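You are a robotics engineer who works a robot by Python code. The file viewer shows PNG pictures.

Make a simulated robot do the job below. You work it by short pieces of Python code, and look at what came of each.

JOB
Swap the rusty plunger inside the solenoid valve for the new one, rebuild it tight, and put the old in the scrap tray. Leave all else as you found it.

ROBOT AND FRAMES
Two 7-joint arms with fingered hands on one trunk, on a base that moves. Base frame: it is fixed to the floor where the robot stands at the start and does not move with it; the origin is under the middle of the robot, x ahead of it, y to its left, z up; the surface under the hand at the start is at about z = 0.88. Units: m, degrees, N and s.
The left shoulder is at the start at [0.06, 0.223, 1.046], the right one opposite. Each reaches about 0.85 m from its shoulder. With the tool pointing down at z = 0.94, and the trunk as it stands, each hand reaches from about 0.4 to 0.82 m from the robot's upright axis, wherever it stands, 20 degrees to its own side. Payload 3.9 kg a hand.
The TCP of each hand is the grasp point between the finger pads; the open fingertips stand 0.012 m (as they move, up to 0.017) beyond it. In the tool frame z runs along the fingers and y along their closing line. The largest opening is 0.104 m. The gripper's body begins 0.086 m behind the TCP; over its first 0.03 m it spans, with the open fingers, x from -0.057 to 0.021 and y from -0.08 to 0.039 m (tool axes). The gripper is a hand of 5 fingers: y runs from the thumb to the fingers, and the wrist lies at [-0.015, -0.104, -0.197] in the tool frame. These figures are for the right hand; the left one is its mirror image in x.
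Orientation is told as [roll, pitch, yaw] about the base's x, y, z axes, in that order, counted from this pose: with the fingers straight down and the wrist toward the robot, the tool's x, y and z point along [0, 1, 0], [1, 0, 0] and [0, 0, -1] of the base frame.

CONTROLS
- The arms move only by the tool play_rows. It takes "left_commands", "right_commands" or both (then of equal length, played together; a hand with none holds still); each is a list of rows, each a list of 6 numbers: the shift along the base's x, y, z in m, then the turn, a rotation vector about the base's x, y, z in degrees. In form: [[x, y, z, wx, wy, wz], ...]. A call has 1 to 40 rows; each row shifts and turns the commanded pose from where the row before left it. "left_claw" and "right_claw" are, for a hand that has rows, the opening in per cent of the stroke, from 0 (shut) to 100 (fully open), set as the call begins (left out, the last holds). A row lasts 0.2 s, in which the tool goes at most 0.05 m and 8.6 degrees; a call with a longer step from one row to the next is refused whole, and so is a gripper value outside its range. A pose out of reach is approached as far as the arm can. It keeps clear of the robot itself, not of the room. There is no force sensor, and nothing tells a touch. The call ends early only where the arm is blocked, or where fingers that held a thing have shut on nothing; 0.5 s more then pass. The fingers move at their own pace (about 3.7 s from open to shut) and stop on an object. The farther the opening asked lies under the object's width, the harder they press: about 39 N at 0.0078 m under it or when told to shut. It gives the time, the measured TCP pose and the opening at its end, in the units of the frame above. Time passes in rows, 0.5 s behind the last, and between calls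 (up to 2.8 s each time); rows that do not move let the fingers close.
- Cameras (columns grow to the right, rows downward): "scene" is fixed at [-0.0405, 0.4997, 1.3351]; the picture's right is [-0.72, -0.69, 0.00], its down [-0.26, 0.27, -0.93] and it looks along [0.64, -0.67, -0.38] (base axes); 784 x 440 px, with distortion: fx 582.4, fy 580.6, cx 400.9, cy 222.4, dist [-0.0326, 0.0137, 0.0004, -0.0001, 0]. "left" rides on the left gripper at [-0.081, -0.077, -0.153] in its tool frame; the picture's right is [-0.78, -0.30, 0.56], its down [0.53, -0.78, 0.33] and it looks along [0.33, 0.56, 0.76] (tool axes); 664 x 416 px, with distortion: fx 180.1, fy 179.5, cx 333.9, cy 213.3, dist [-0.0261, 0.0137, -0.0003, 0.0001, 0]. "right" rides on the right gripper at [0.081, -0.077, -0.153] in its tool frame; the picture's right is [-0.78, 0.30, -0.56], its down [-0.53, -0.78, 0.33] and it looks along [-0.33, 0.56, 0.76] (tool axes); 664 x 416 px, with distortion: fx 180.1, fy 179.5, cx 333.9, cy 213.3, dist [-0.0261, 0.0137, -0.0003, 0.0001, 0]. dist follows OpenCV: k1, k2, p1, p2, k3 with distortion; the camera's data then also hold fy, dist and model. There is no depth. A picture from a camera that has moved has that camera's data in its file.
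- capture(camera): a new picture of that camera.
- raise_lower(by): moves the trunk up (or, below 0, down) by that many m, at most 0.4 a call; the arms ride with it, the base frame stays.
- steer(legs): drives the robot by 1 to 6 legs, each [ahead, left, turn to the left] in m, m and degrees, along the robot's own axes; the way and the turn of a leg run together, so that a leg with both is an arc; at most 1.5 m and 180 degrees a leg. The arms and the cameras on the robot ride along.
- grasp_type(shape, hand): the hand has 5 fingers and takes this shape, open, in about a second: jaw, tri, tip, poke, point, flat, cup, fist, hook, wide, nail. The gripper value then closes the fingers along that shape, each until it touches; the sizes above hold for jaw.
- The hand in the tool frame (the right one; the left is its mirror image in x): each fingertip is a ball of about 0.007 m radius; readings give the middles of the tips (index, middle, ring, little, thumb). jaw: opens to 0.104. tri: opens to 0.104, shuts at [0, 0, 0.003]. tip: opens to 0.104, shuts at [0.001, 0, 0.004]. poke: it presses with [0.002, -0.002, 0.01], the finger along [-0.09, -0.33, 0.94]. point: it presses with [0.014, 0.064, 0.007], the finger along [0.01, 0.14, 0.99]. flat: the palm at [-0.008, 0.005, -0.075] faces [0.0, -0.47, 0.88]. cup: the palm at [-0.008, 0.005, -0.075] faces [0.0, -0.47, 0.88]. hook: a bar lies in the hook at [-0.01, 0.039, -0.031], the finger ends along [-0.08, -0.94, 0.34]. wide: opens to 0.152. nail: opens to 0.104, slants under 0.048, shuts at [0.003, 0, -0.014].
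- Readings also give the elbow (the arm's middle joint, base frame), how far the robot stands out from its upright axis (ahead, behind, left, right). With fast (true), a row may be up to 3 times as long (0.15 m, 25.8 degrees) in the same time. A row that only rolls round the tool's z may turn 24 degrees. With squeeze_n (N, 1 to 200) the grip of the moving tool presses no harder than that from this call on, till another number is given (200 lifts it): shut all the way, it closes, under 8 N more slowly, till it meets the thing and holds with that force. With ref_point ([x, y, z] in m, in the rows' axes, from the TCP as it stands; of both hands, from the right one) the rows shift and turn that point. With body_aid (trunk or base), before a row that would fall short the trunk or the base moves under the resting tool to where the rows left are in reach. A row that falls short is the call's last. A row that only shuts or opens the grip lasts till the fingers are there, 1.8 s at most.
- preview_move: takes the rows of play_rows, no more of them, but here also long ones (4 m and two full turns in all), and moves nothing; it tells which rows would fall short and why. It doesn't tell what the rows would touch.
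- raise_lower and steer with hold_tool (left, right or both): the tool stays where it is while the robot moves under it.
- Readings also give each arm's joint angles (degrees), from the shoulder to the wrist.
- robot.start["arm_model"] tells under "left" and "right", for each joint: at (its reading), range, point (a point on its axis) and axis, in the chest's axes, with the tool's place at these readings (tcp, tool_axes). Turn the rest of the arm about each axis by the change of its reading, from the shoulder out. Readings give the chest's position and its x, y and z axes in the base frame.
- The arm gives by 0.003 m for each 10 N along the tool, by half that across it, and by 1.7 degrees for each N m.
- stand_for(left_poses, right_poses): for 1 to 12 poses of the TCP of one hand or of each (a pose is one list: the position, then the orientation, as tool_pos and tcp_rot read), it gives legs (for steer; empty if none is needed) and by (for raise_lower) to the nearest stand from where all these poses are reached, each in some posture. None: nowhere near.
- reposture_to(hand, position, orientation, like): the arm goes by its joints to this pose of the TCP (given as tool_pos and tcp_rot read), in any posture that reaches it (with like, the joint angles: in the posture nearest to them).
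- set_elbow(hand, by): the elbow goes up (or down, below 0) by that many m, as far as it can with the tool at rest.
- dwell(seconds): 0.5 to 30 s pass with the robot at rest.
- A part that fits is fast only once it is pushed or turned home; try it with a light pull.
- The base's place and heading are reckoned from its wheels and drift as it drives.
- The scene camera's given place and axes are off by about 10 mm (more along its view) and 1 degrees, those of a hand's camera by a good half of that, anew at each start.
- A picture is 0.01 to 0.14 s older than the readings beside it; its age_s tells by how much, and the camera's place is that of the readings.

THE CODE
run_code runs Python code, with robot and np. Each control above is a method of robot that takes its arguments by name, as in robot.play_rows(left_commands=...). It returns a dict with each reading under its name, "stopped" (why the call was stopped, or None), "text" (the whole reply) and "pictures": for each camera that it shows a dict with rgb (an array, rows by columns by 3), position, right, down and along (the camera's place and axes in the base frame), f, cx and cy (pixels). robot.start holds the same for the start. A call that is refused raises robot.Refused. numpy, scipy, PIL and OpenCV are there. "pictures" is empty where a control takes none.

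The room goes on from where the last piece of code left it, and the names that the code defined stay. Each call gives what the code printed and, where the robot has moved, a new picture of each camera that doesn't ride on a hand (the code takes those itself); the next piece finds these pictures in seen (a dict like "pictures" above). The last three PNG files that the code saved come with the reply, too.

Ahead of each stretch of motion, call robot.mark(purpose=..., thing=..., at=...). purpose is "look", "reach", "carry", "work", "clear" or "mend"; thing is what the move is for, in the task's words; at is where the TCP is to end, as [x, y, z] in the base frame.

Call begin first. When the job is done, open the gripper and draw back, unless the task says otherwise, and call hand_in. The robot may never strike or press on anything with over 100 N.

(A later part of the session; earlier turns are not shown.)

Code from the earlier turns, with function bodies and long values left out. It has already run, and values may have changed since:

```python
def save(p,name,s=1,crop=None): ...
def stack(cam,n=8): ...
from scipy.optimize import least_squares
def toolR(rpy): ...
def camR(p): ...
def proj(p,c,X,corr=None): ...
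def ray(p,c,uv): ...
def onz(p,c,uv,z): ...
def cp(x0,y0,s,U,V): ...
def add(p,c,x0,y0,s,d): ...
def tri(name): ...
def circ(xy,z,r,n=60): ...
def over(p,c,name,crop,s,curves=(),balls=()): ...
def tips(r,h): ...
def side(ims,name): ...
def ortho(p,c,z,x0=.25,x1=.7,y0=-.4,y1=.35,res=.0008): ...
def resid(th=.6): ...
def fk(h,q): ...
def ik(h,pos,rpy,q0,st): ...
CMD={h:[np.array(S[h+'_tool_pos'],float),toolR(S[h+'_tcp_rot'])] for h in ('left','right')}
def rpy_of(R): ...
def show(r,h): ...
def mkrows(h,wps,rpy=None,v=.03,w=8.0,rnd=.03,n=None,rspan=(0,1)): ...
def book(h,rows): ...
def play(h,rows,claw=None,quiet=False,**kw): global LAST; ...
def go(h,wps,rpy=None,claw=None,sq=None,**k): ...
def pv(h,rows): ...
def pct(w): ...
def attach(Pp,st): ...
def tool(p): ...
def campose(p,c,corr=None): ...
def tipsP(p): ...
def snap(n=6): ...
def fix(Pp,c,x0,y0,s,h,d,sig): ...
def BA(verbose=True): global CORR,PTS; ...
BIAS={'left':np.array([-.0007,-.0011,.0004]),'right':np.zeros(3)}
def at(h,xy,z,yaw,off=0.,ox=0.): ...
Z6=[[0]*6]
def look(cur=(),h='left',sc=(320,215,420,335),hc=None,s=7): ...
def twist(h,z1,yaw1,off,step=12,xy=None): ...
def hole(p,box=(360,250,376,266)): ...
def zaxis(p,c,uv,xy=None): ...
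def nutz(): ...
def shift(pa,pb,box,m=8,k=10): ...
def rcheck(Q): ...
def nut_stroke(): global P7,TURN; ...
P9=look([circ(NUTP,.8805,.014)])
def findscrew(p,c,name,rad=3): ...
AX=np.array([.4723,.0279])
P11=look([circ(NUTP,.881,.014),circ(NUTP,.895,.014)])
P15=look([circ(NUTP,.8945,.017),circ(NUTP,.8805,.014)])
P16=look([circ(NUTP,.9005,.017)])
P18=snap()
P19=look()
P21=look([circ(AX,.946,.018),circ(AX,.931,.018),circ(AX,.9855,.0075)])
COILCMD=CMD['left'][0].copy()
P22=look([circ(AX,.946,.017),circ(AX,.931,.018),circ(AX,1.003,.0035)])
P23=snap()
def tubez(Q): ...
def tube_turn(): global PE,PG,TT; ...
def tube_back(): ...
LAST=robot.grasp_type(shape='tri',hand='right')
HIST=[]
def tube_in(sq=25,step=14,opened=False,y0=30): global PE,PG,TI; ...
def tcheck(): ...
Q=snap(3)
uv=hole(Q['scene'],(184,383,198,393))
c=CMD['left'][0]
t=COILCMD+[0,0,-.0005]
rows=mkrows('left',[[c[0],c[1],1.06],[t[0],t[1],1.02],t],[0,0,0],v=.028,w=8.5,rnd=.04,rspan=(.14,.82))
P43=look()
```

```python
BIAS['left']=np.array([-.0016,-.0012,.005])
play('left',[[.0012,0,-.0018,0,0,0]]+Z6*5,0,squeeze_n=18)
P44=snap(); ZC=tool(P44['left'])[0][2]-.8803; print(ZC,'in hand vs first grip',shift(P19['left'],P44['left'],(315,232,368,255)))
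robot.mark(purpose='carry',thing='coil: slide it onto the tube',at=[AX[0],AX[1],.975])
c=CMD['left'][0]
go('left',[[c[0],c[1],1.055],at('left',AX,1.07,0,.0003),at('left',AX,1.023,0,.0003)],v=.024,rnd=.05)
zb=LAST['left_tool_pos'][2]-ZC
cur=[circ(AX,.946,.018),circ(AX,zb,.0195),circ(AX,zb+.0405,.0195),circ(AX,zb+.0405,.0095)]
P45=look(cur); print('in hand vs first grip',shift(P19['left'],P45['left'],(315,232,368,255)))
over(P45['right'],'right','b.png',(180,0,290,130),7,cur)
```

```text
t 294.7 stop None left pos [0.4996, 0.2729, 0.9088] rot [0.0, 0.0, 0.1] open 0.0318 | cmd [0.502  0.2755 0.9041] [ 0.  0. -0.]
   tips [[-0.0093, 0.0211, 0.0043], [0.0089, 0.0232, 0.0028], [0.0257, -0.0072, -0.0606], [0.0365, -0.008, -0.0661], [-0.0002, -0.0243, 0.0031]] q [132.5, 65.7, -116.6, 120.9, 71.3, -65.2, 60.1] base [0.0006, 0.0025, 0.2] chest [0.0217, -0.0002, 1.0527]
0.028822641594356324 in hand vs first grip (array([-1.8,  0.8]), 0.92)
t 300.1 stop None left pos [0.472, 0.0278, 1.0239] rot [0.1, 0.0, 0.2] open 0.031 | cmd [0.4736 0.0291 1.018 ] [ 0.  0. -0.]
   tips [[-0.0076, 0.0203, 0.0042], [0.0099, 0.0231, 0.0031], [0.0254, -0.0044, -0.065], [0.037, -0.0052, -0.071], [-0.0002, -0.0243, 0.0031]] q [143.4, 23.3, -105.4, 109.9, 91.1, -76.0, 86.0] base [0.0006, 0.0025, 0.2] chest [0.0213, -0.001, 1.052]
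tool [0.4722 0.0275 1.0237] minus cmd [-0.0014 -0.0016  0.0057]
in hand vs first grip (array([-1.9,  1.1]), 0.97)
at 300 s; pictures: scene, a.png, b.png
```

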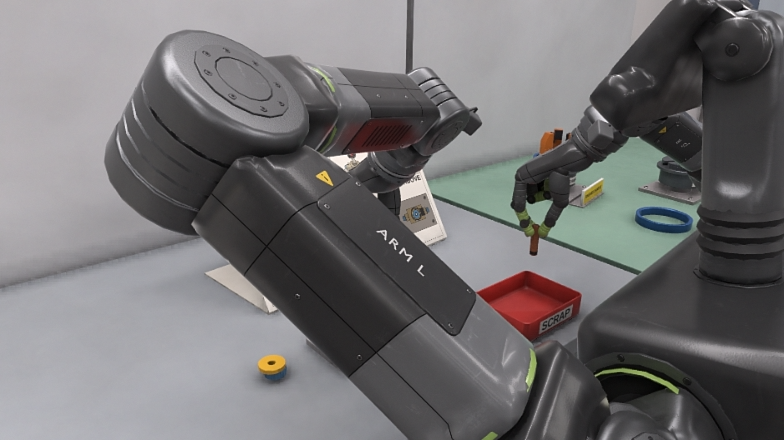

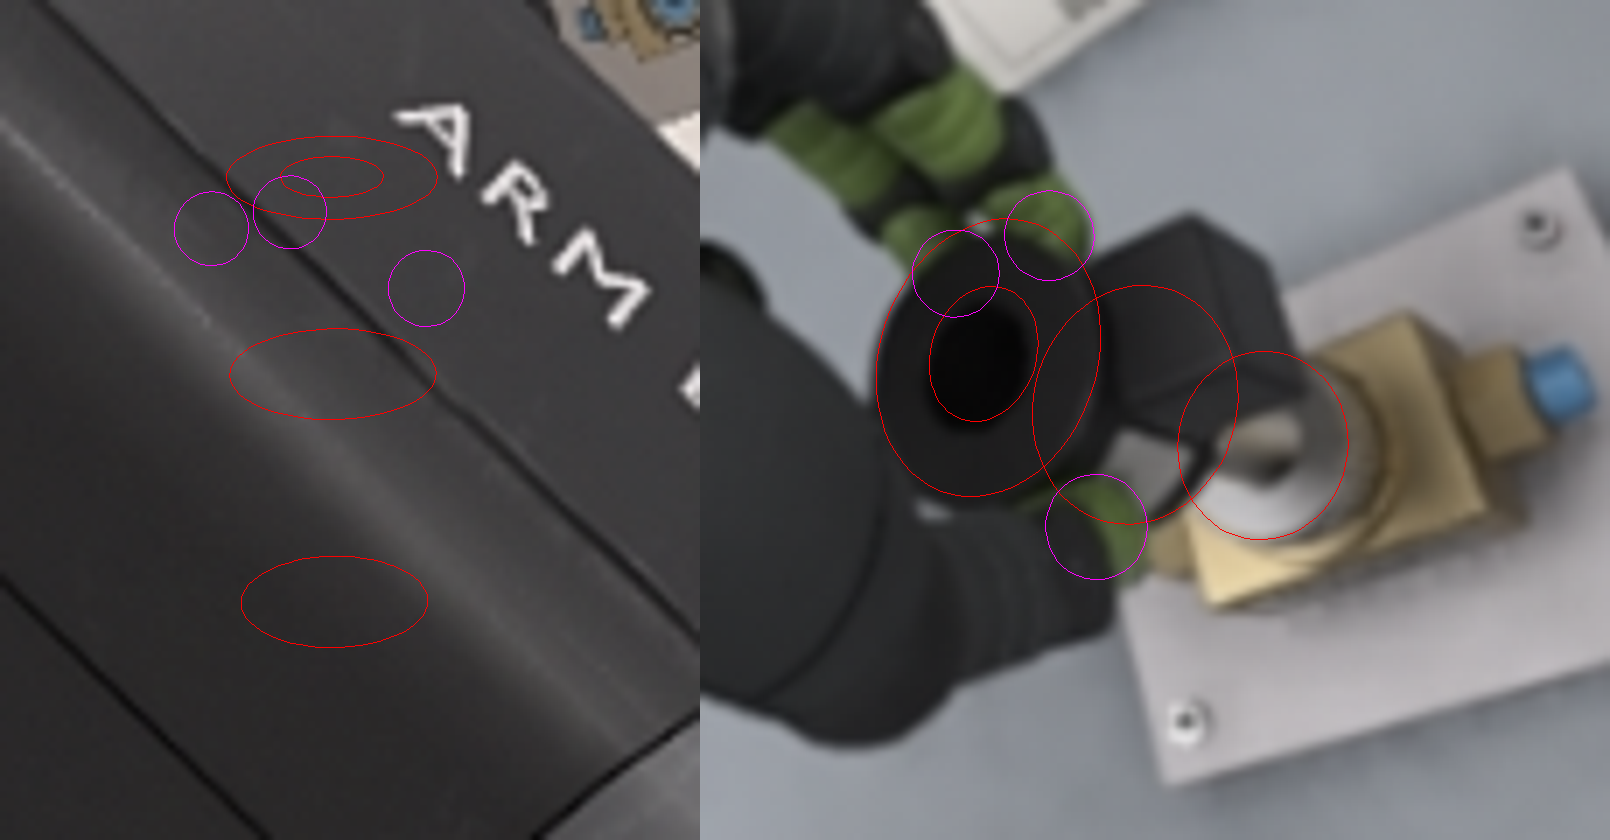

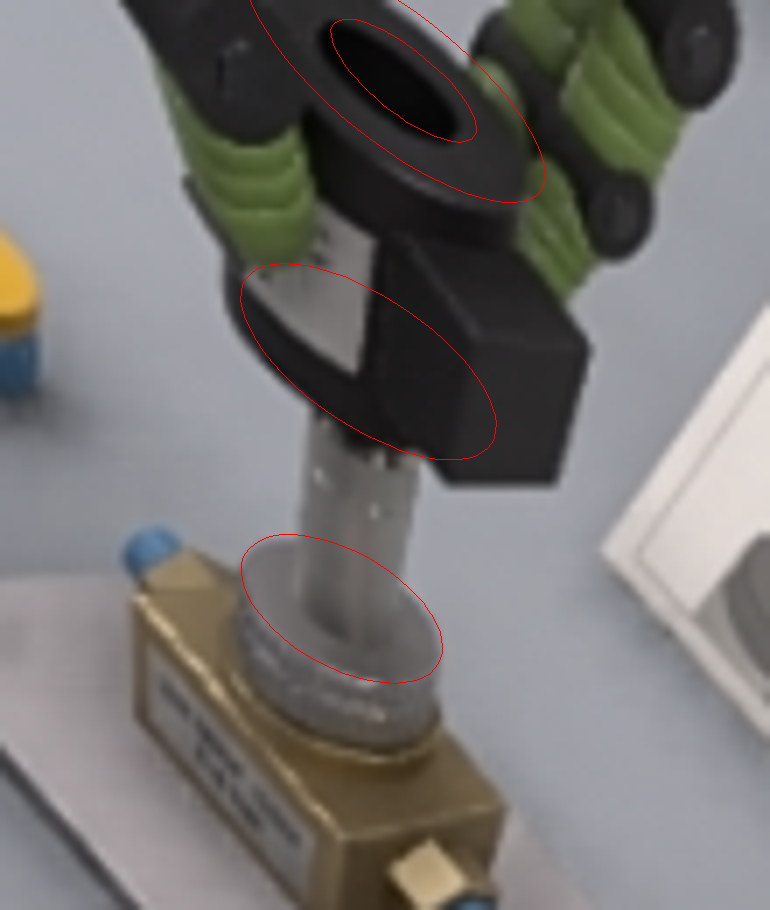

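```python
def refine(p,c,names=('sNL','sFL','sNR','sFR')):
    ob=[]
    for n in names:
        q=findscrew(p,c,n)
        if q is not None and q[1]>12 and np.abs(q[2]).max()<2.6: ob.append((n,q[0]))
    def f(d):
        p['d']=d; return np.r_[np.concatenate([(proj(p,c,PTS[n])-u)/.2 for n,u in ob]),d[:3]/.0006,d[3:]/np.radians(.1)]
    s=least_squares(f,np.zeros(6),x_scale=.001); p['d']=s.x; print('refined',c,[n for n,_ in ob],s.x[:3],np.abs(s.fun).max().round(1))
refine(P45['left'],'left',('sNR','sFR')); refine(P45['right'],'right',('sNL','sNR','sFR'))
refine(P18['left'],'left',('sNR','sFR')); print('first grip tool',tool(P18['left'])[0],'now',tool(P45['left'])[0])
def tri2(*obs):
    A=np.zeros((3,3));b=np.zeros(3)
    for p,c,uv in obs:
        o,d=ray(p,c,uv);M=np.eye(3)-np.outer(d,d);A+=M;b+=M@o
    return np.linalg.solve(A,b)
ul=cp(285,195,7,977-700,370); ur=cp(180,0,7,391,80)
zt=tool(P45['left'])[0][2]-ZC+.0405
print(onz(P45['left'],'left',ul,zt),onz(P45['right'],'right',ur,zt),tri2((P45['left'],'left',ul),(P45['right'],'right',ur)))
o=onz(P45['left'],'left',ul,zt)
cur=[circ(AX,.946,.018),circ(o,zt-.0405,.0195),circ(o,zt,.0195),circ(o,zt,.0095)]
side([over(P45['left'],'left',None,(300,215,400,290),8,cur),over(P45['right'],'right',None,(190,0,280,115),7,cur)],'a.png')
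```

```text
refined left ['sNR', 'sFR'] [ 0.0002  0.0001 -0.0002] 0.9
refined right ['sNL', 'sNR', 'sFR'] [0.0003 0.0003 0.0001] 0.8
refined left ['sNR', 'sFR'] [0.0005 0.0002 0.0001] 0.8
first grip tool [0.4725 0.0286 0.9754] now [0.4724 0.0276 1.0235]
[0.4707 0.0297 1.0352] [0.471  0.0291 1.0352] [0.4709 0.0295 1.0351]
at 300 s; pictures: a.png
```

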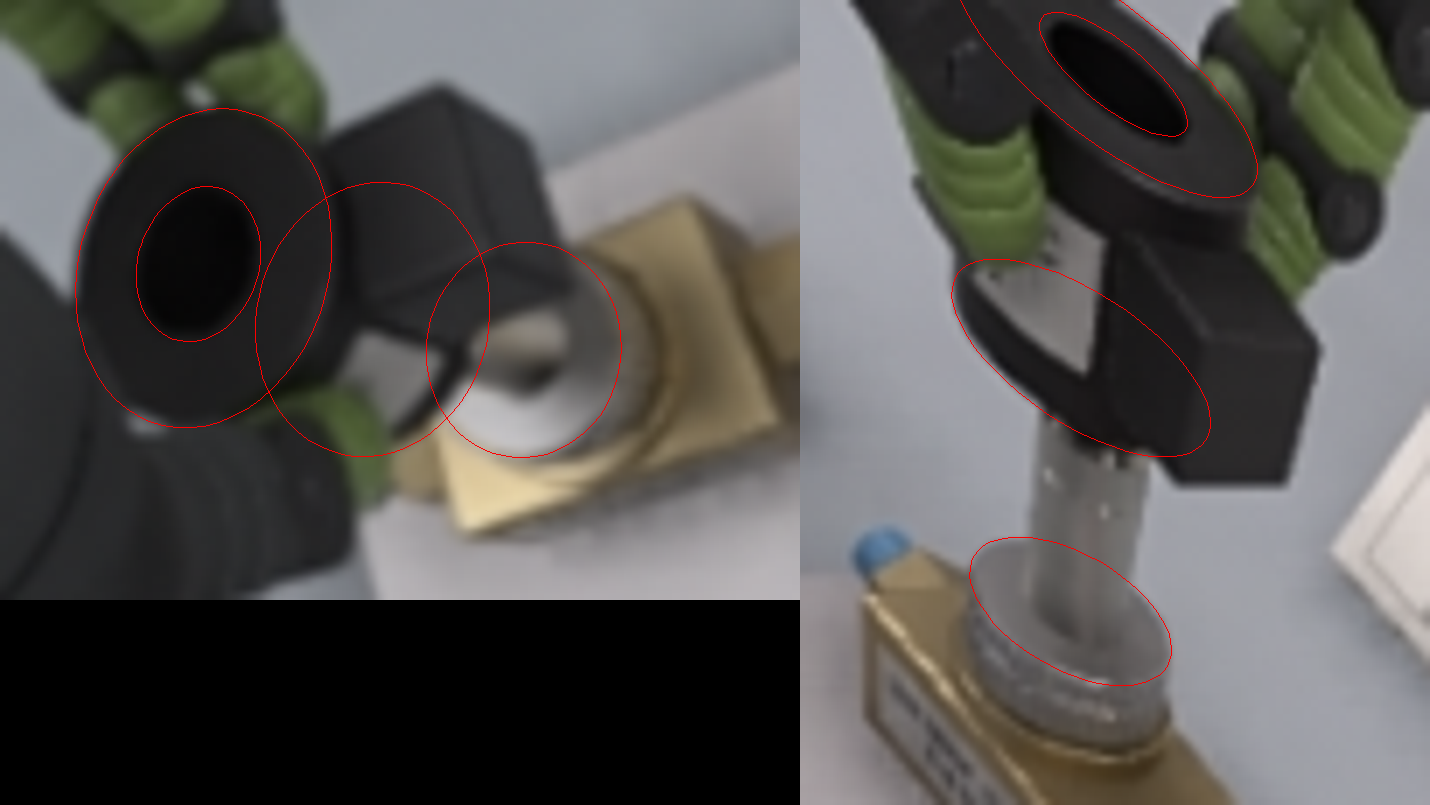

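```python
c=CMD['left'][0]
go('left',[c+[.0014,-.0017,-.004],c+[.0014,-.0017,-.017]],v=.005)
Q=snap(3); sh=shift(P45['left'],Q['left'],(340,228,368,255)); e=tool(Q['left'])[0]-CMD['left'][0]; print(sh,e)
assert np.abs(sh[0]).max()<1.6 and e[2]<.0075
go('left',[CMD['left'][0]+[0,0,-.034]],v=.007)
cur=[circ(AX,.946,.0195),circ(AX,.9865,.0195)]
P46=look(cur); print('in hand',shift(P45['left'],P46['left'],(340,228,368,255)))
over(P46['right'],'right','b.png',(180,0,290,130),7,cur)
```

```text
t 301.7 stop None left pos [0.4735, 0.0269, 1.0059] rot [0.0, 0.1, 0.1] open 0.031 | cmd [0.475  0.0274 1.001 ] [ 0.  0. -0.]
   tips [[-0.0076, 0.0203, 0.0042], [0.0099, 0.0231, 0.0031], [0.0254, -0.0044, -0.065], [0.037, -0.0052, -0.071], [-0.0002, -0.0252, 0.003]] q [141.7, 23.1, -106.4, 111.2, 88.8, -74.9, 87.9] base [0.0006, 0.0025, 0.2] chest [0.0208, -0.0013, 1.0521]
(array([ 0. , -0.6]), 0.98) [-0.0015 -0.0013  0.005 ]
t 303.3 stop None left pos [0.4723, 0.0262, 0.9746] rot [0.0, -0.1, 0.2] open 0.0309 | cmd [0.475  0.0274 0.967 ] [ 0.  0. -0.]
   tips [[-0.0087, 0.0201, 0.0042], [0.0082, 0.0216, 0.0036], [0.0254, -0.0044, -0.065], [0.037, -0.0052, -0.071], [-0.0002, -0.0252, 0.003]] q [139.6, 22.6, -109.1, 113.8, 84.6, -72.5, 92.0] base [0.0006, 0.0025, 0.2] chest [0.0212, -0.0012, 1.0526]
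tool [0.4738 0.0259 0.9749] minus cmd [-0.0012 -0.0015  0.0079]
in hand (array([0.8, 0. ]), 0.98)
at 303 s; pictures: scene, a.png, b.png
```

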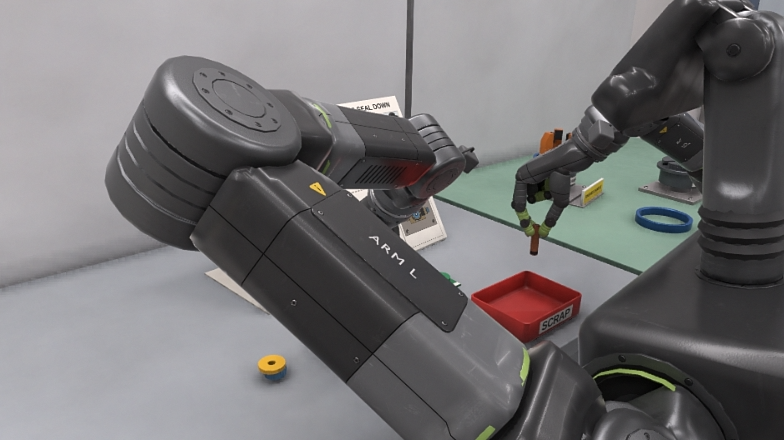

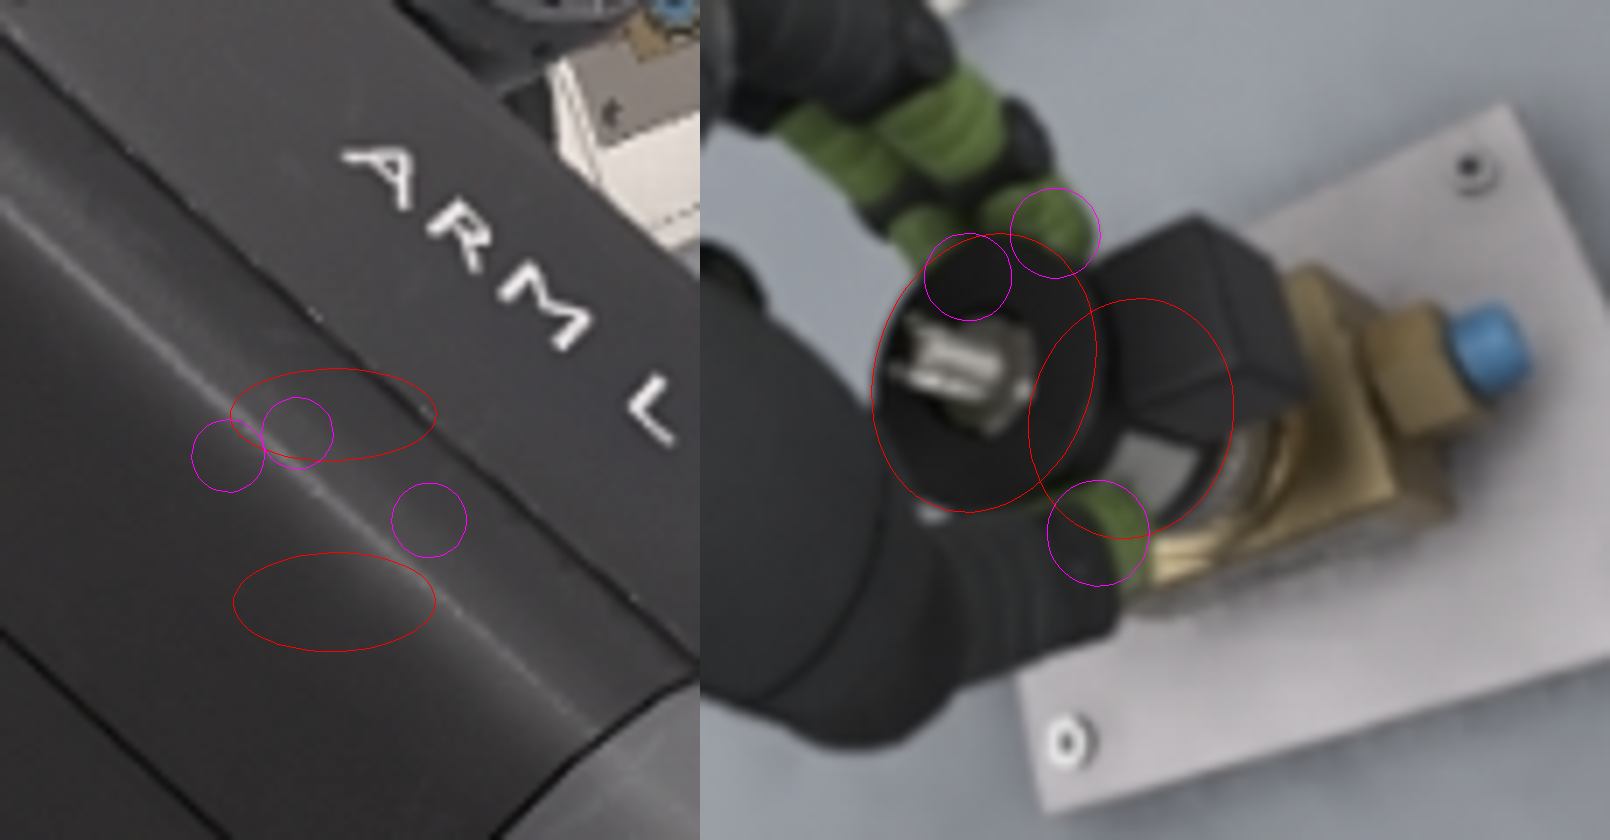

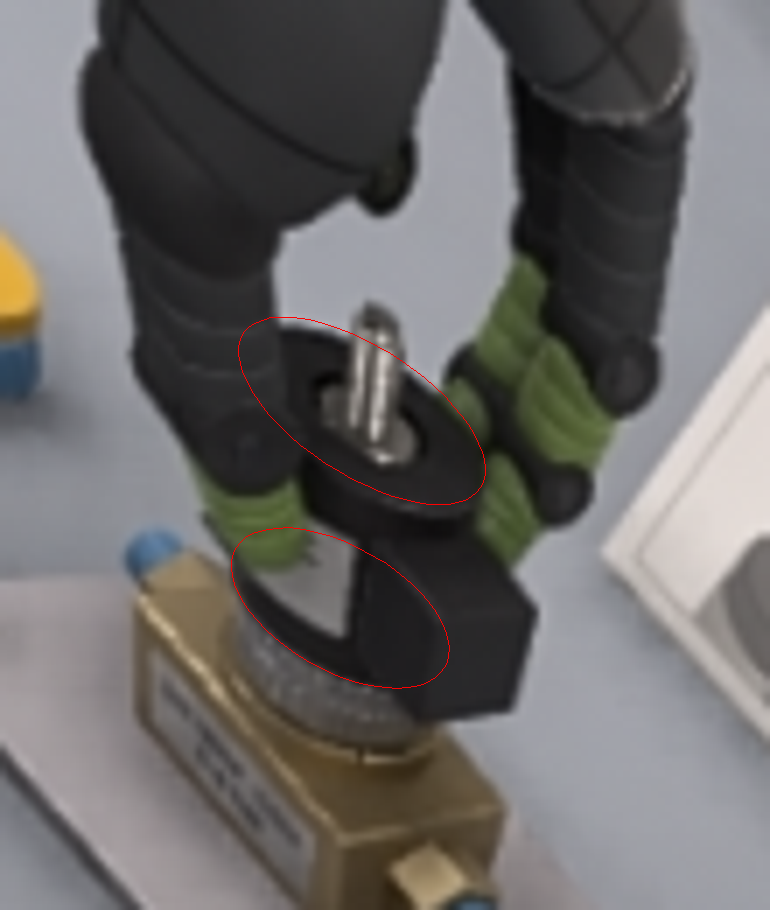

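```python
robot.mark(purpose='clear',thing='coil',at=[AX[0],AX[1],1.04])
play('left',Z6,pct(.05)); Q=snap(3); e=tool(Q['left'])[0]-CMD['left'][0]; print(e)
refine(P16['left'],'left',('sNL','sFL')); W=onz(P16['left'],'left',cp(285,195,7,1038-700,381),.9003); print(W)
BIAS['left']=np.array([-.0014,-.0007,(e[2]+.0053)/2])
robot.mark(purpose='reach',thing='yellow washer',at=[W[0],W[1],.902])
c=CMD['left'][0]
go('left',[[c[0],c[1],1.05],at('left',W,1.03,0),at('left',W,.9022,0)],v=.026,rnd=.04)
P47=look([circ(W,.9003,.017),circ(AX,.9865,.0195)]); refine(P47['left'],'left',('sNL','sFL')); print(tool(P47['left'])[0]); save(P47['left'],'b.png',2)
print('coil vs before',shift(P15['scene'],P47['scene'],(352,275,395,308),4))
```

```text
t 304.9 stop None left pos [0.4736, 0.0287, 0.9711] rot [0.1, 0.0, 0.2] open 0.0501 | cmd [0.475  0.0274 0.967 ] [ 0.  0. -0.]
   tips [[-0.0087, 0.0323, 0.0038], [0.0082, 0.0329, 0.0037], [0.0252, -0.0072, -0.0583], [0.0367, -0.0084, -0.0624], [-0.0002, -0.0329, 0.003]] q [139.5, 22.6, -109.2, 114.0, 84.4, -72.5, 92.2] base [0.0006, 0.0025, 0.2] chest [0.0226, -0.0013, 1.0528]
[-0.0005  0.0001  0.0044]
refined left ['sNL', 'sFL'] [ 0.0002 -0.0003 -0.0004] 1.0
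[0.5    0.1674 0.9003]
t 308.5 stop None left pos [0.4981, 0.1688, 0.9017] rot [0.0, 0.0, 0.2] open 0.0501 | cmd [0.5014 0.1681 0.8974] [ 0.  0. -0.]
   tips [[-0.0087, 0.0323, 0.0038], [0.0082, 0.0329, 0.0037], [0.0254, -0.0064, -0.0561], [0.0366, -0.0091, -0.062], [-0.0002, -0.0329, 0.003]] q [133.0, 46.9, -117.9, 122.3, 69.6, -66.0, 80.8] base [0.0006, 0.0025, 0.2] chest [0.0216, -0.0008, 1.0518]
tool [0.4991 0.1686 0.9025] minus cmd [-0.0022  0.0005  0.0051]
refined left ['sNL', 'sFL'] [ 0.0004 -0.0003 -0.0001] 0.6
[0.4995 0.1683 0.9024]
coil vs before (array([-0.6,  0. ]), 0.98)
at 308 s; pictures: scene, a.png, b.png
```

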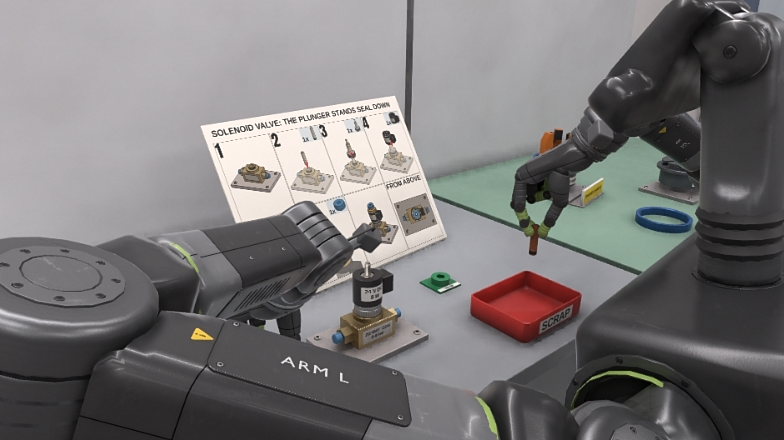

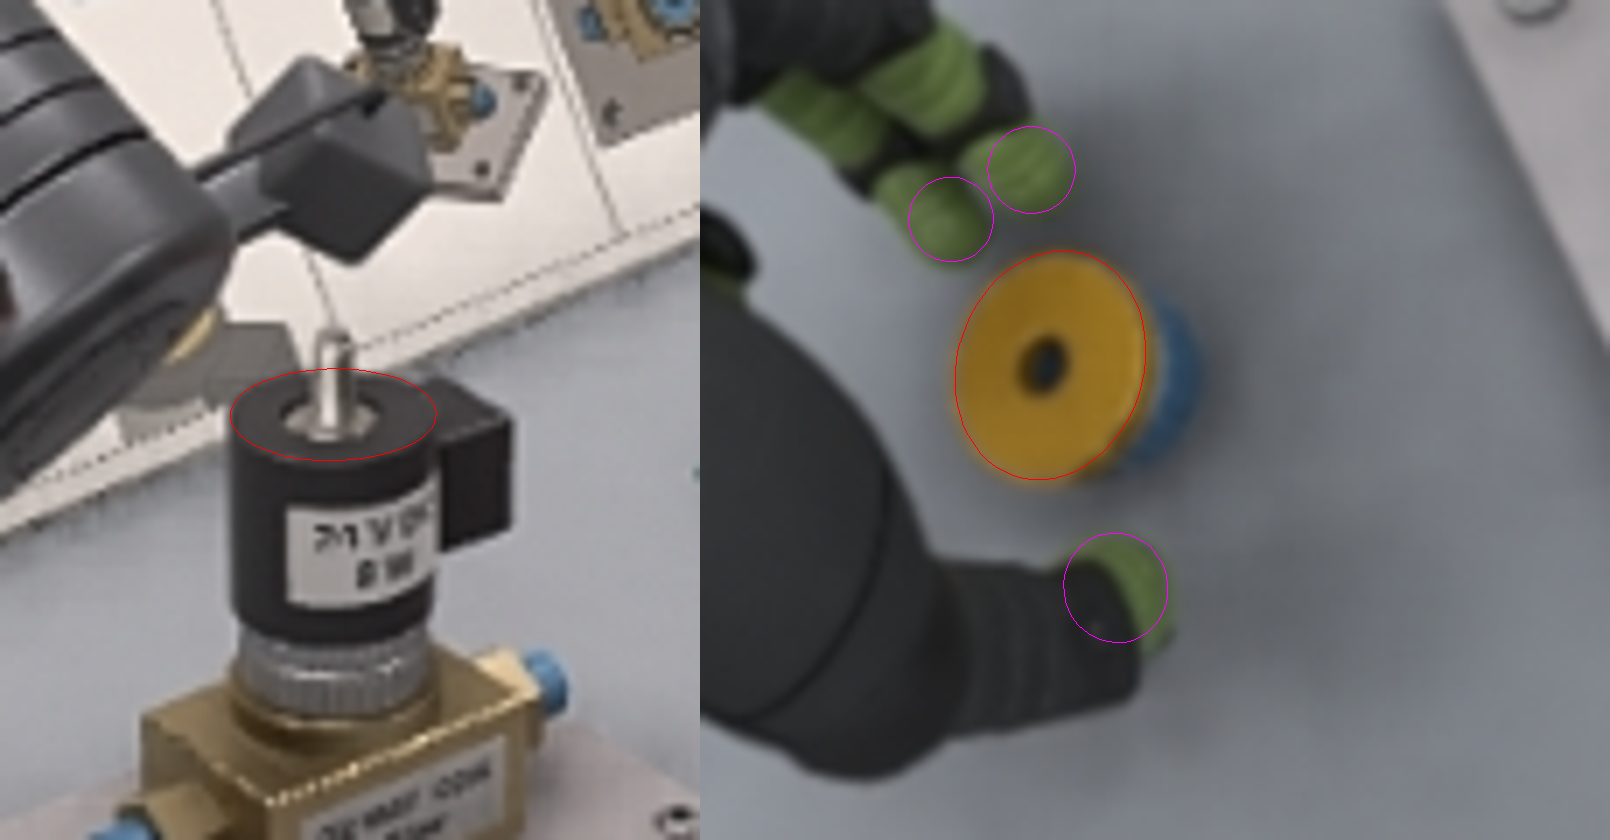

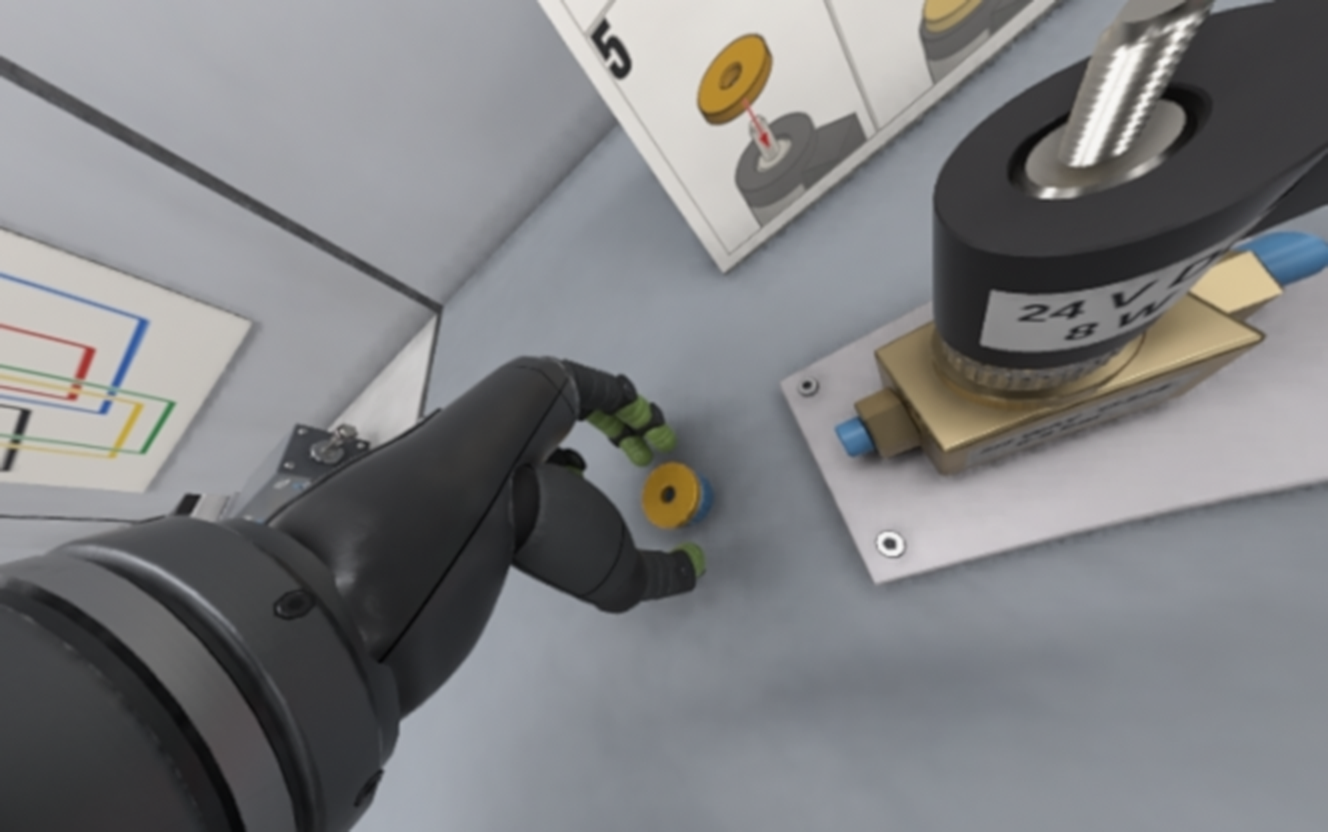

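```python
play('left',[[.0006,-.0008,-.0008,0,0,0]]+Z6*6,0,squeeze_n=10)
P48=snap(); refine(P48['left'],'left',('sNL','sFL')); ZW=tool(P48['left'])[0][2]-.9003; print('washer top under TCP',ZW)
robot.mark(purpose='carry',thing='yellow washer: put it over the stud onto the coil',at=[AX[0],AX[1],.9945])
c=CMD['left'][0]; BIAS['left']=np.array([-.0014,-.0013,.0054])
go('left',[[c[0],c[1],1.035],at('left',AX,1.048,0),at('left',AX,1.014,0)],v=.022,rnd=.04)
P49=snap(); refine(P49['left'],'left',('sNR','sFR')); refine(P49['right'],'right',('sNL','sNR','sFR'))
zt=tool(P49['left'])[0][2]-ZW; print(tool(P49['left'])[0],zt)
cur=[circ(AX,zt,.017),circ(AX,zt-.006,.017),circ(AX,zt,.005),circ(AX,.9865,.0195)]
side([over(P49['left'],'left',None,(305,215,380,290),10,cur),over(P49['right'],'right',None,(198,10,273,85),10,cur)],'a.png')
side([over(P49['left'],'left',None,(305,215,380,290),10),over(P49['right'],'right',None,(198,10,273,85),10)],'b.png')
```

```text
t 310.3 stop None left pos [0.4992, 0.1676, 0.9021] rot [0.0, 0.0, 0.2] open 0.0258 | cmd [0.502  0.1673 0.8966] [ 0.  0. -0.]
   tips [[-0.0088, 0.0184, 0.0046], [0.0085, 0.0195, 0.0043], [0.0253, -0.007, -0.0606], [0.0357, -0.0074, -0.0669], [-0.0016, -0.0233, 0.0032]] q [132.8, 46.8, -117.9, 122.2, 69.5, -66.0, 80.9] base [0.0006, 0.0025, 0.2] chest [0.0216, -0.0007, 1.0518]
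refined left ['sNL', 'sFL'] [ 0.0005  0.0003 -0.0006] 1.0
washer top under TCP 0.0012052597385875385
t 314.1 stop None left pos [0.4717, 0.0259, 1.0136] rot [0.1, 0.0, 0.1] open 0.0269 | cmd [0.4737 0.0292 1.0086] [ 0.  0. -0.]
   tips [[-0.0088, 0.0184, 0.0046], [0.0082, 0.0186, 0.0036], [0.0246, -0.0051, -0.0657], [0.0371, -0.0057, -0.071], [-0.0001, -0.0231, 0.0032]] q [143.1, 23.0, -106.6, 110.7, 90.1, -74.8, 87.2] base [0.0006, 0.0025, 0.2] chest [0.0222, -0.0013, 1.0508]
refined left ['sNR', 'sFR'] [ 0.      0.0007 -0.0002] 1.2
refined right ['sNL', 'sNR', 'sFR'] [0.0007 0.0005 0.    ] 1.2
[0.4734 0.0267 1.0126] 1.0114002519739986
at 314 s; pictures: scene, a.png, b.png
```

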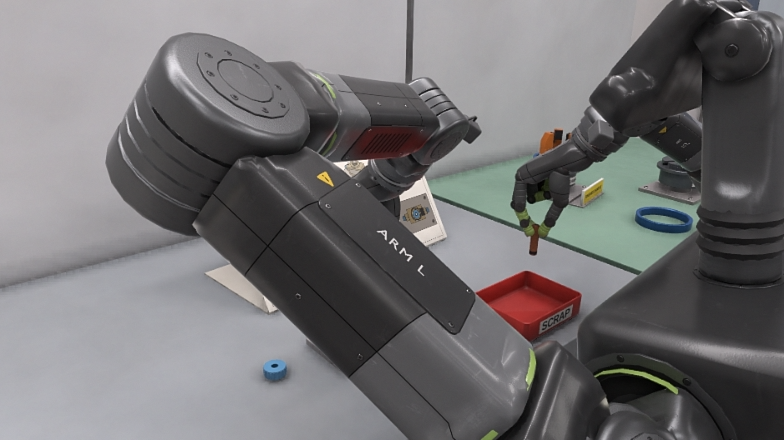

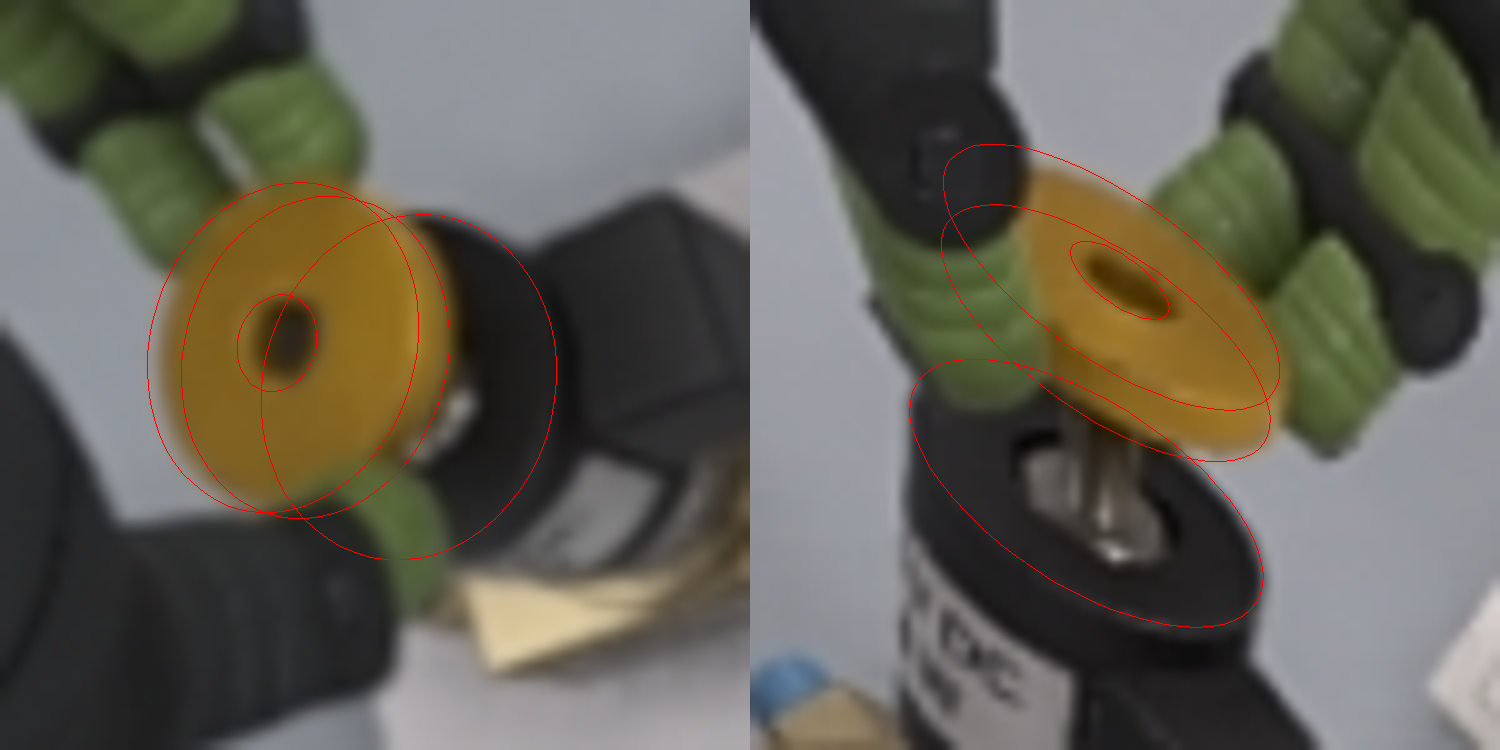

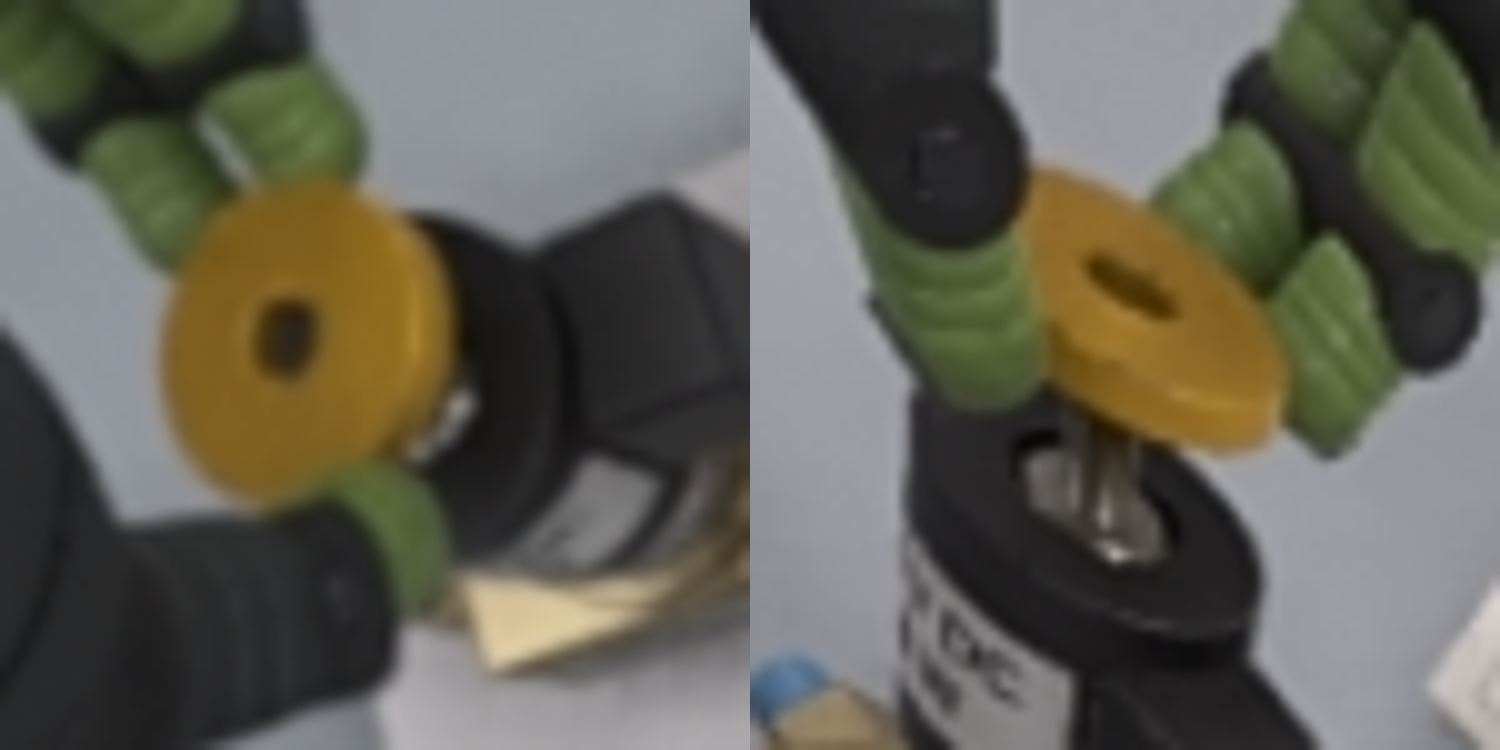

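```python
a=onz(P49['left'],'left',proj(P49['left'],'left',np.r_[AX,zt])+[1.0,-.4],zt); b=onz(P49['right'],'right',cp(198,10,10,381,286),zt); print(a,b)
d=np.array([.4722,.0279])-(a[:2]*.6+b[:2]*.4); print(d)
c=CMD['left'][0]
go('left',[c+[d[0],d[1],-.0012],c+[d[0],d[1],-.008]],v=.0025,rnd=.001)
Q=snap(3); sh=shift(P49['left'],Q['left'],(322,236,348,260)); e=tool(Q['left'])[0]-CMD['left'][0]; print(sh,e)
side([over(Q['left'],'left',None,(305,215,380,290),10),over(Q['right'],'right',None,(198,10,273,85),10)],'b.png')
```

```text
[0.4721 0.0266 1.0114] [0.4731 0.0272 1.0114]
[-0.0003  0.001 ]
t 315.8 stop None left pos [0.4716, 0.0287, 1.0037] rot [0.1, 0.1, 0.2] open 0.0251 | cmd [0.4734 0.0302 1.0006] [ 0.  0. -0.]
   tips [[-0.0088, 0.0184, 0.0046], [0.0091, 0.0195, 0.004], [0.0246, -0.0051, -0.0657], [0.0371, -0.0057, -0.071], [-0.0014, -0.0228, 0.0025]] q [142.4, 23.5, -107.1, 111.8, 89.0, -74.3, 88.1] base [0.0006, 0.0025, 0.2] chest [0.0226, -0.0013, 1.0507]
(array([ 0.1, -0.2]), 0.87) [-0.0011 -0.0014  0.0033]
at 316 s; pictures: scene, b.png
```

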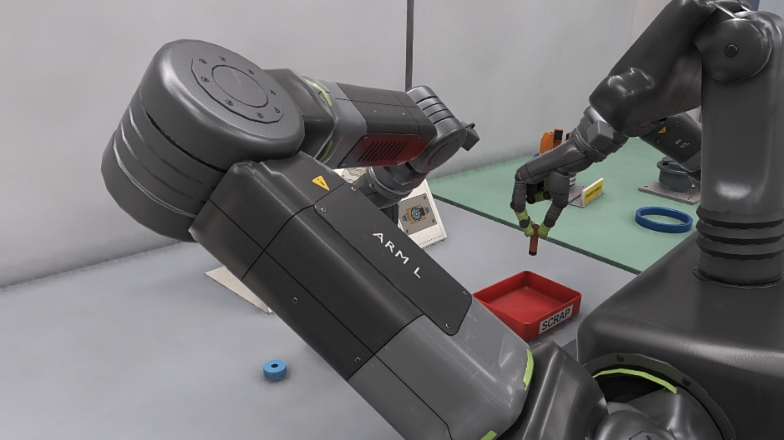

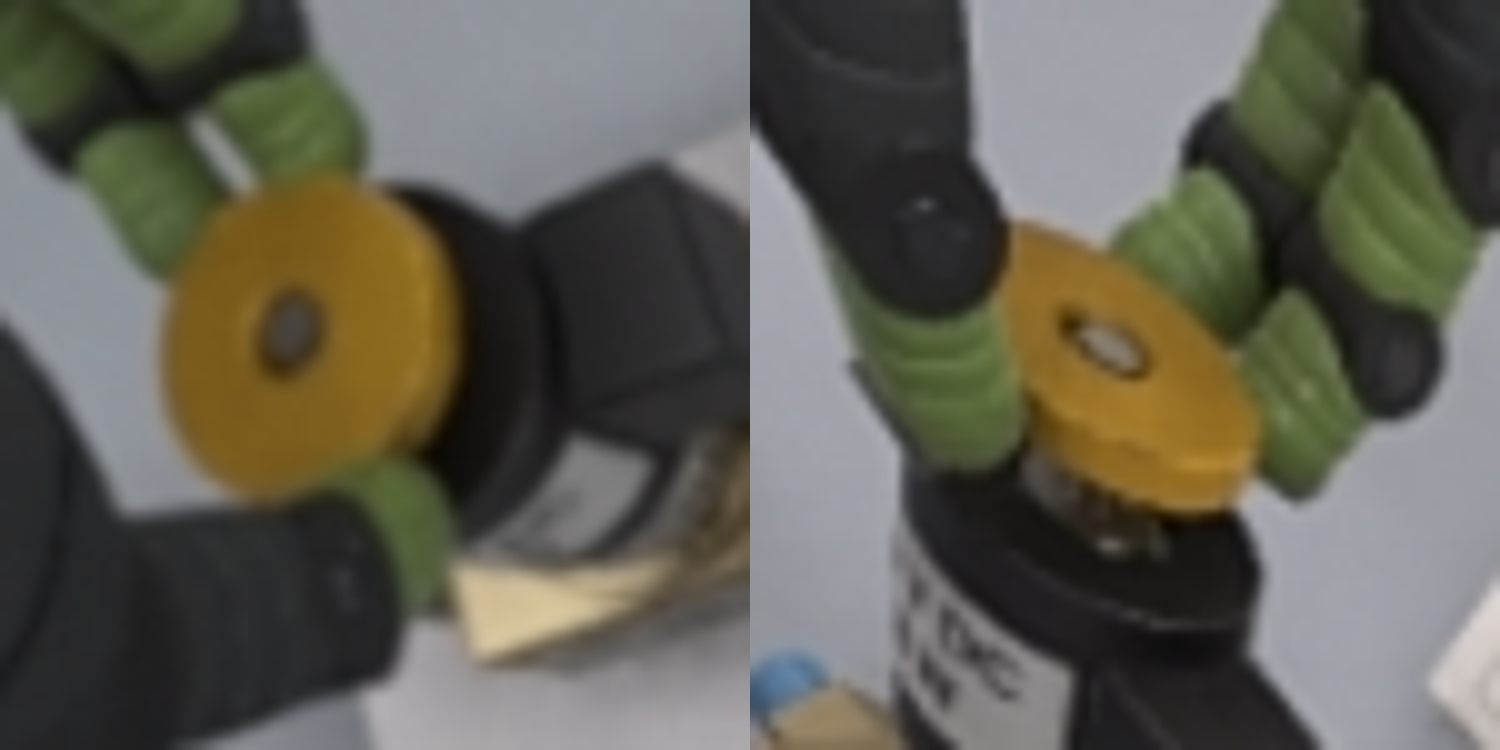

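```python
go('left',[CMD['left'][0]+[0,-.0002,-.012]],v=.004)
Q=snap(3); print(shift(P49['left'],Q['left'],(335,236,352,262)),tool(Q['left'])[0]-CMD['left'][0])
robot.mark(purpose='clear',thing='yellow washer',at=[AX[0],AX[1],1.04])
play('left',Z6,pct(.046)); Q2=snap(3); e=tool(Q2['left'])[0]-CMD['left'][0]; print(e)
side([over(q['right'],'right',None,(198,10,273,85),10) for q in (Q,Q2)],'c.png')
BIAS['left']=np.array([-.0016,0,(e[2]+.0048)/2]); NUTP=np.array([.5002,.1641])
robot.mark(purpose='reach',thing='blue cap nut',at=[NUTP[0],NUTP[1],.893])
c=CMD['left'][0]
go('left',[[c[0],c[1],1.05],at('left',NUTP,1.03,0),at('left',NUTP,.8928,0)],v=.026,rnd=.04)
P50=look([circ(NUTP,.894,.014),circ(AX,.9925,.017)]); refine(P50['left'],'left',('sNL','sFL')); print(tool(P50['left'])[0]); save(P50['left'],'b.png',2)
print('washer vs before',shift(P9['scene'],P50['scene'],(353,264,383,283),4),'nut vs release',shift(P11['left'],P50['left'],(324,241,337,254)))
```

```text
t 317.1 stop None left pos [0.4716, 0.0292, 0.9973] rot [0.0, -0.4, 0.1] open 0.0268 | cmd [0.4734 0.03   0.9886] [ 0.  0. -0.]
   tips [[-0.0088, 0.0184, 0.0046], [0.0084, 0.0196, 0.0036], [0.0246, -0.0051, -0.0657], [0.0371, -0.0057, -0.071], [-0.0003, -0.023, 0.003]] q [141.7, 23.4, -107.6, 112.7, 87.5, -73.9, 89.3] base [0.0006, 0.0025, 0.2] chest [0.0218, -0.0013, 1.051]
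(array([ 0.4, -0.9]), 0.76) [-0.0003 -0.0007  0.0092]
t 318.7 stop None left pos [0.4716, 0.0293, 0.9938] rot [0.0, -0.1, 0.2] open 0.0468 | cmd [0.4734 0.03   0.9886] [ 0.  0. -0.]
   tips [[-0.0101, 0.03, 0.0037], [0.0098, 0.0307, 0.0038], [0.025, -0.0065, -0.0566], [0.0368, -0.0081, -0.0639], [-0.0003, -0.0321, 0.0034]] q [141.5, 23.3, -107.7, 112.9, 87.4, -73.8, 89.5] base [0.0006, 0.0025, 0.2] chest [0.0221, -0.0011, 1.0508]
[-0.0011 -0.0004  0.005 ]
t 321.9 stop None left pos [0.5004, 0.1638, 0.8924] rot [-0.1, 0.0, 0.2] open 0.0465 | cmd [0.5018 0.1641 0.8879] [ 0.  0. -0.]
   tips [[-0.0101, 0.03, 0.0037], [0.0087, 0.0291, 0.0038], [0.0247, -0.0076, -0.056], [0.0357, -0.0083, -0.062], [-0.0003, -0.0321, 0.0034]] q [131.1, 46.0, -118.1, 122.3, 67.6, -65.7, 82.4] base [0.0006, 0.0025, 0.2] chest [0.0218, -0.0017, 1.052]
tool [0.5006 0.1635 0.8919] minus cmd [-0.0012 -0.0006  0.004 ]
refined left ['sNL', 'sFL'] [ 0.0003  0.0006 -0.0001] 1.0
[0.5009 0.1641 0.8918]
washer vs before (array([-0.1, -0.1]), 0.99) nut vs release (array([-0.2,  1.6]), 0.99)
at 322 s; pictures: scene, c.png, a.png, b.png
```

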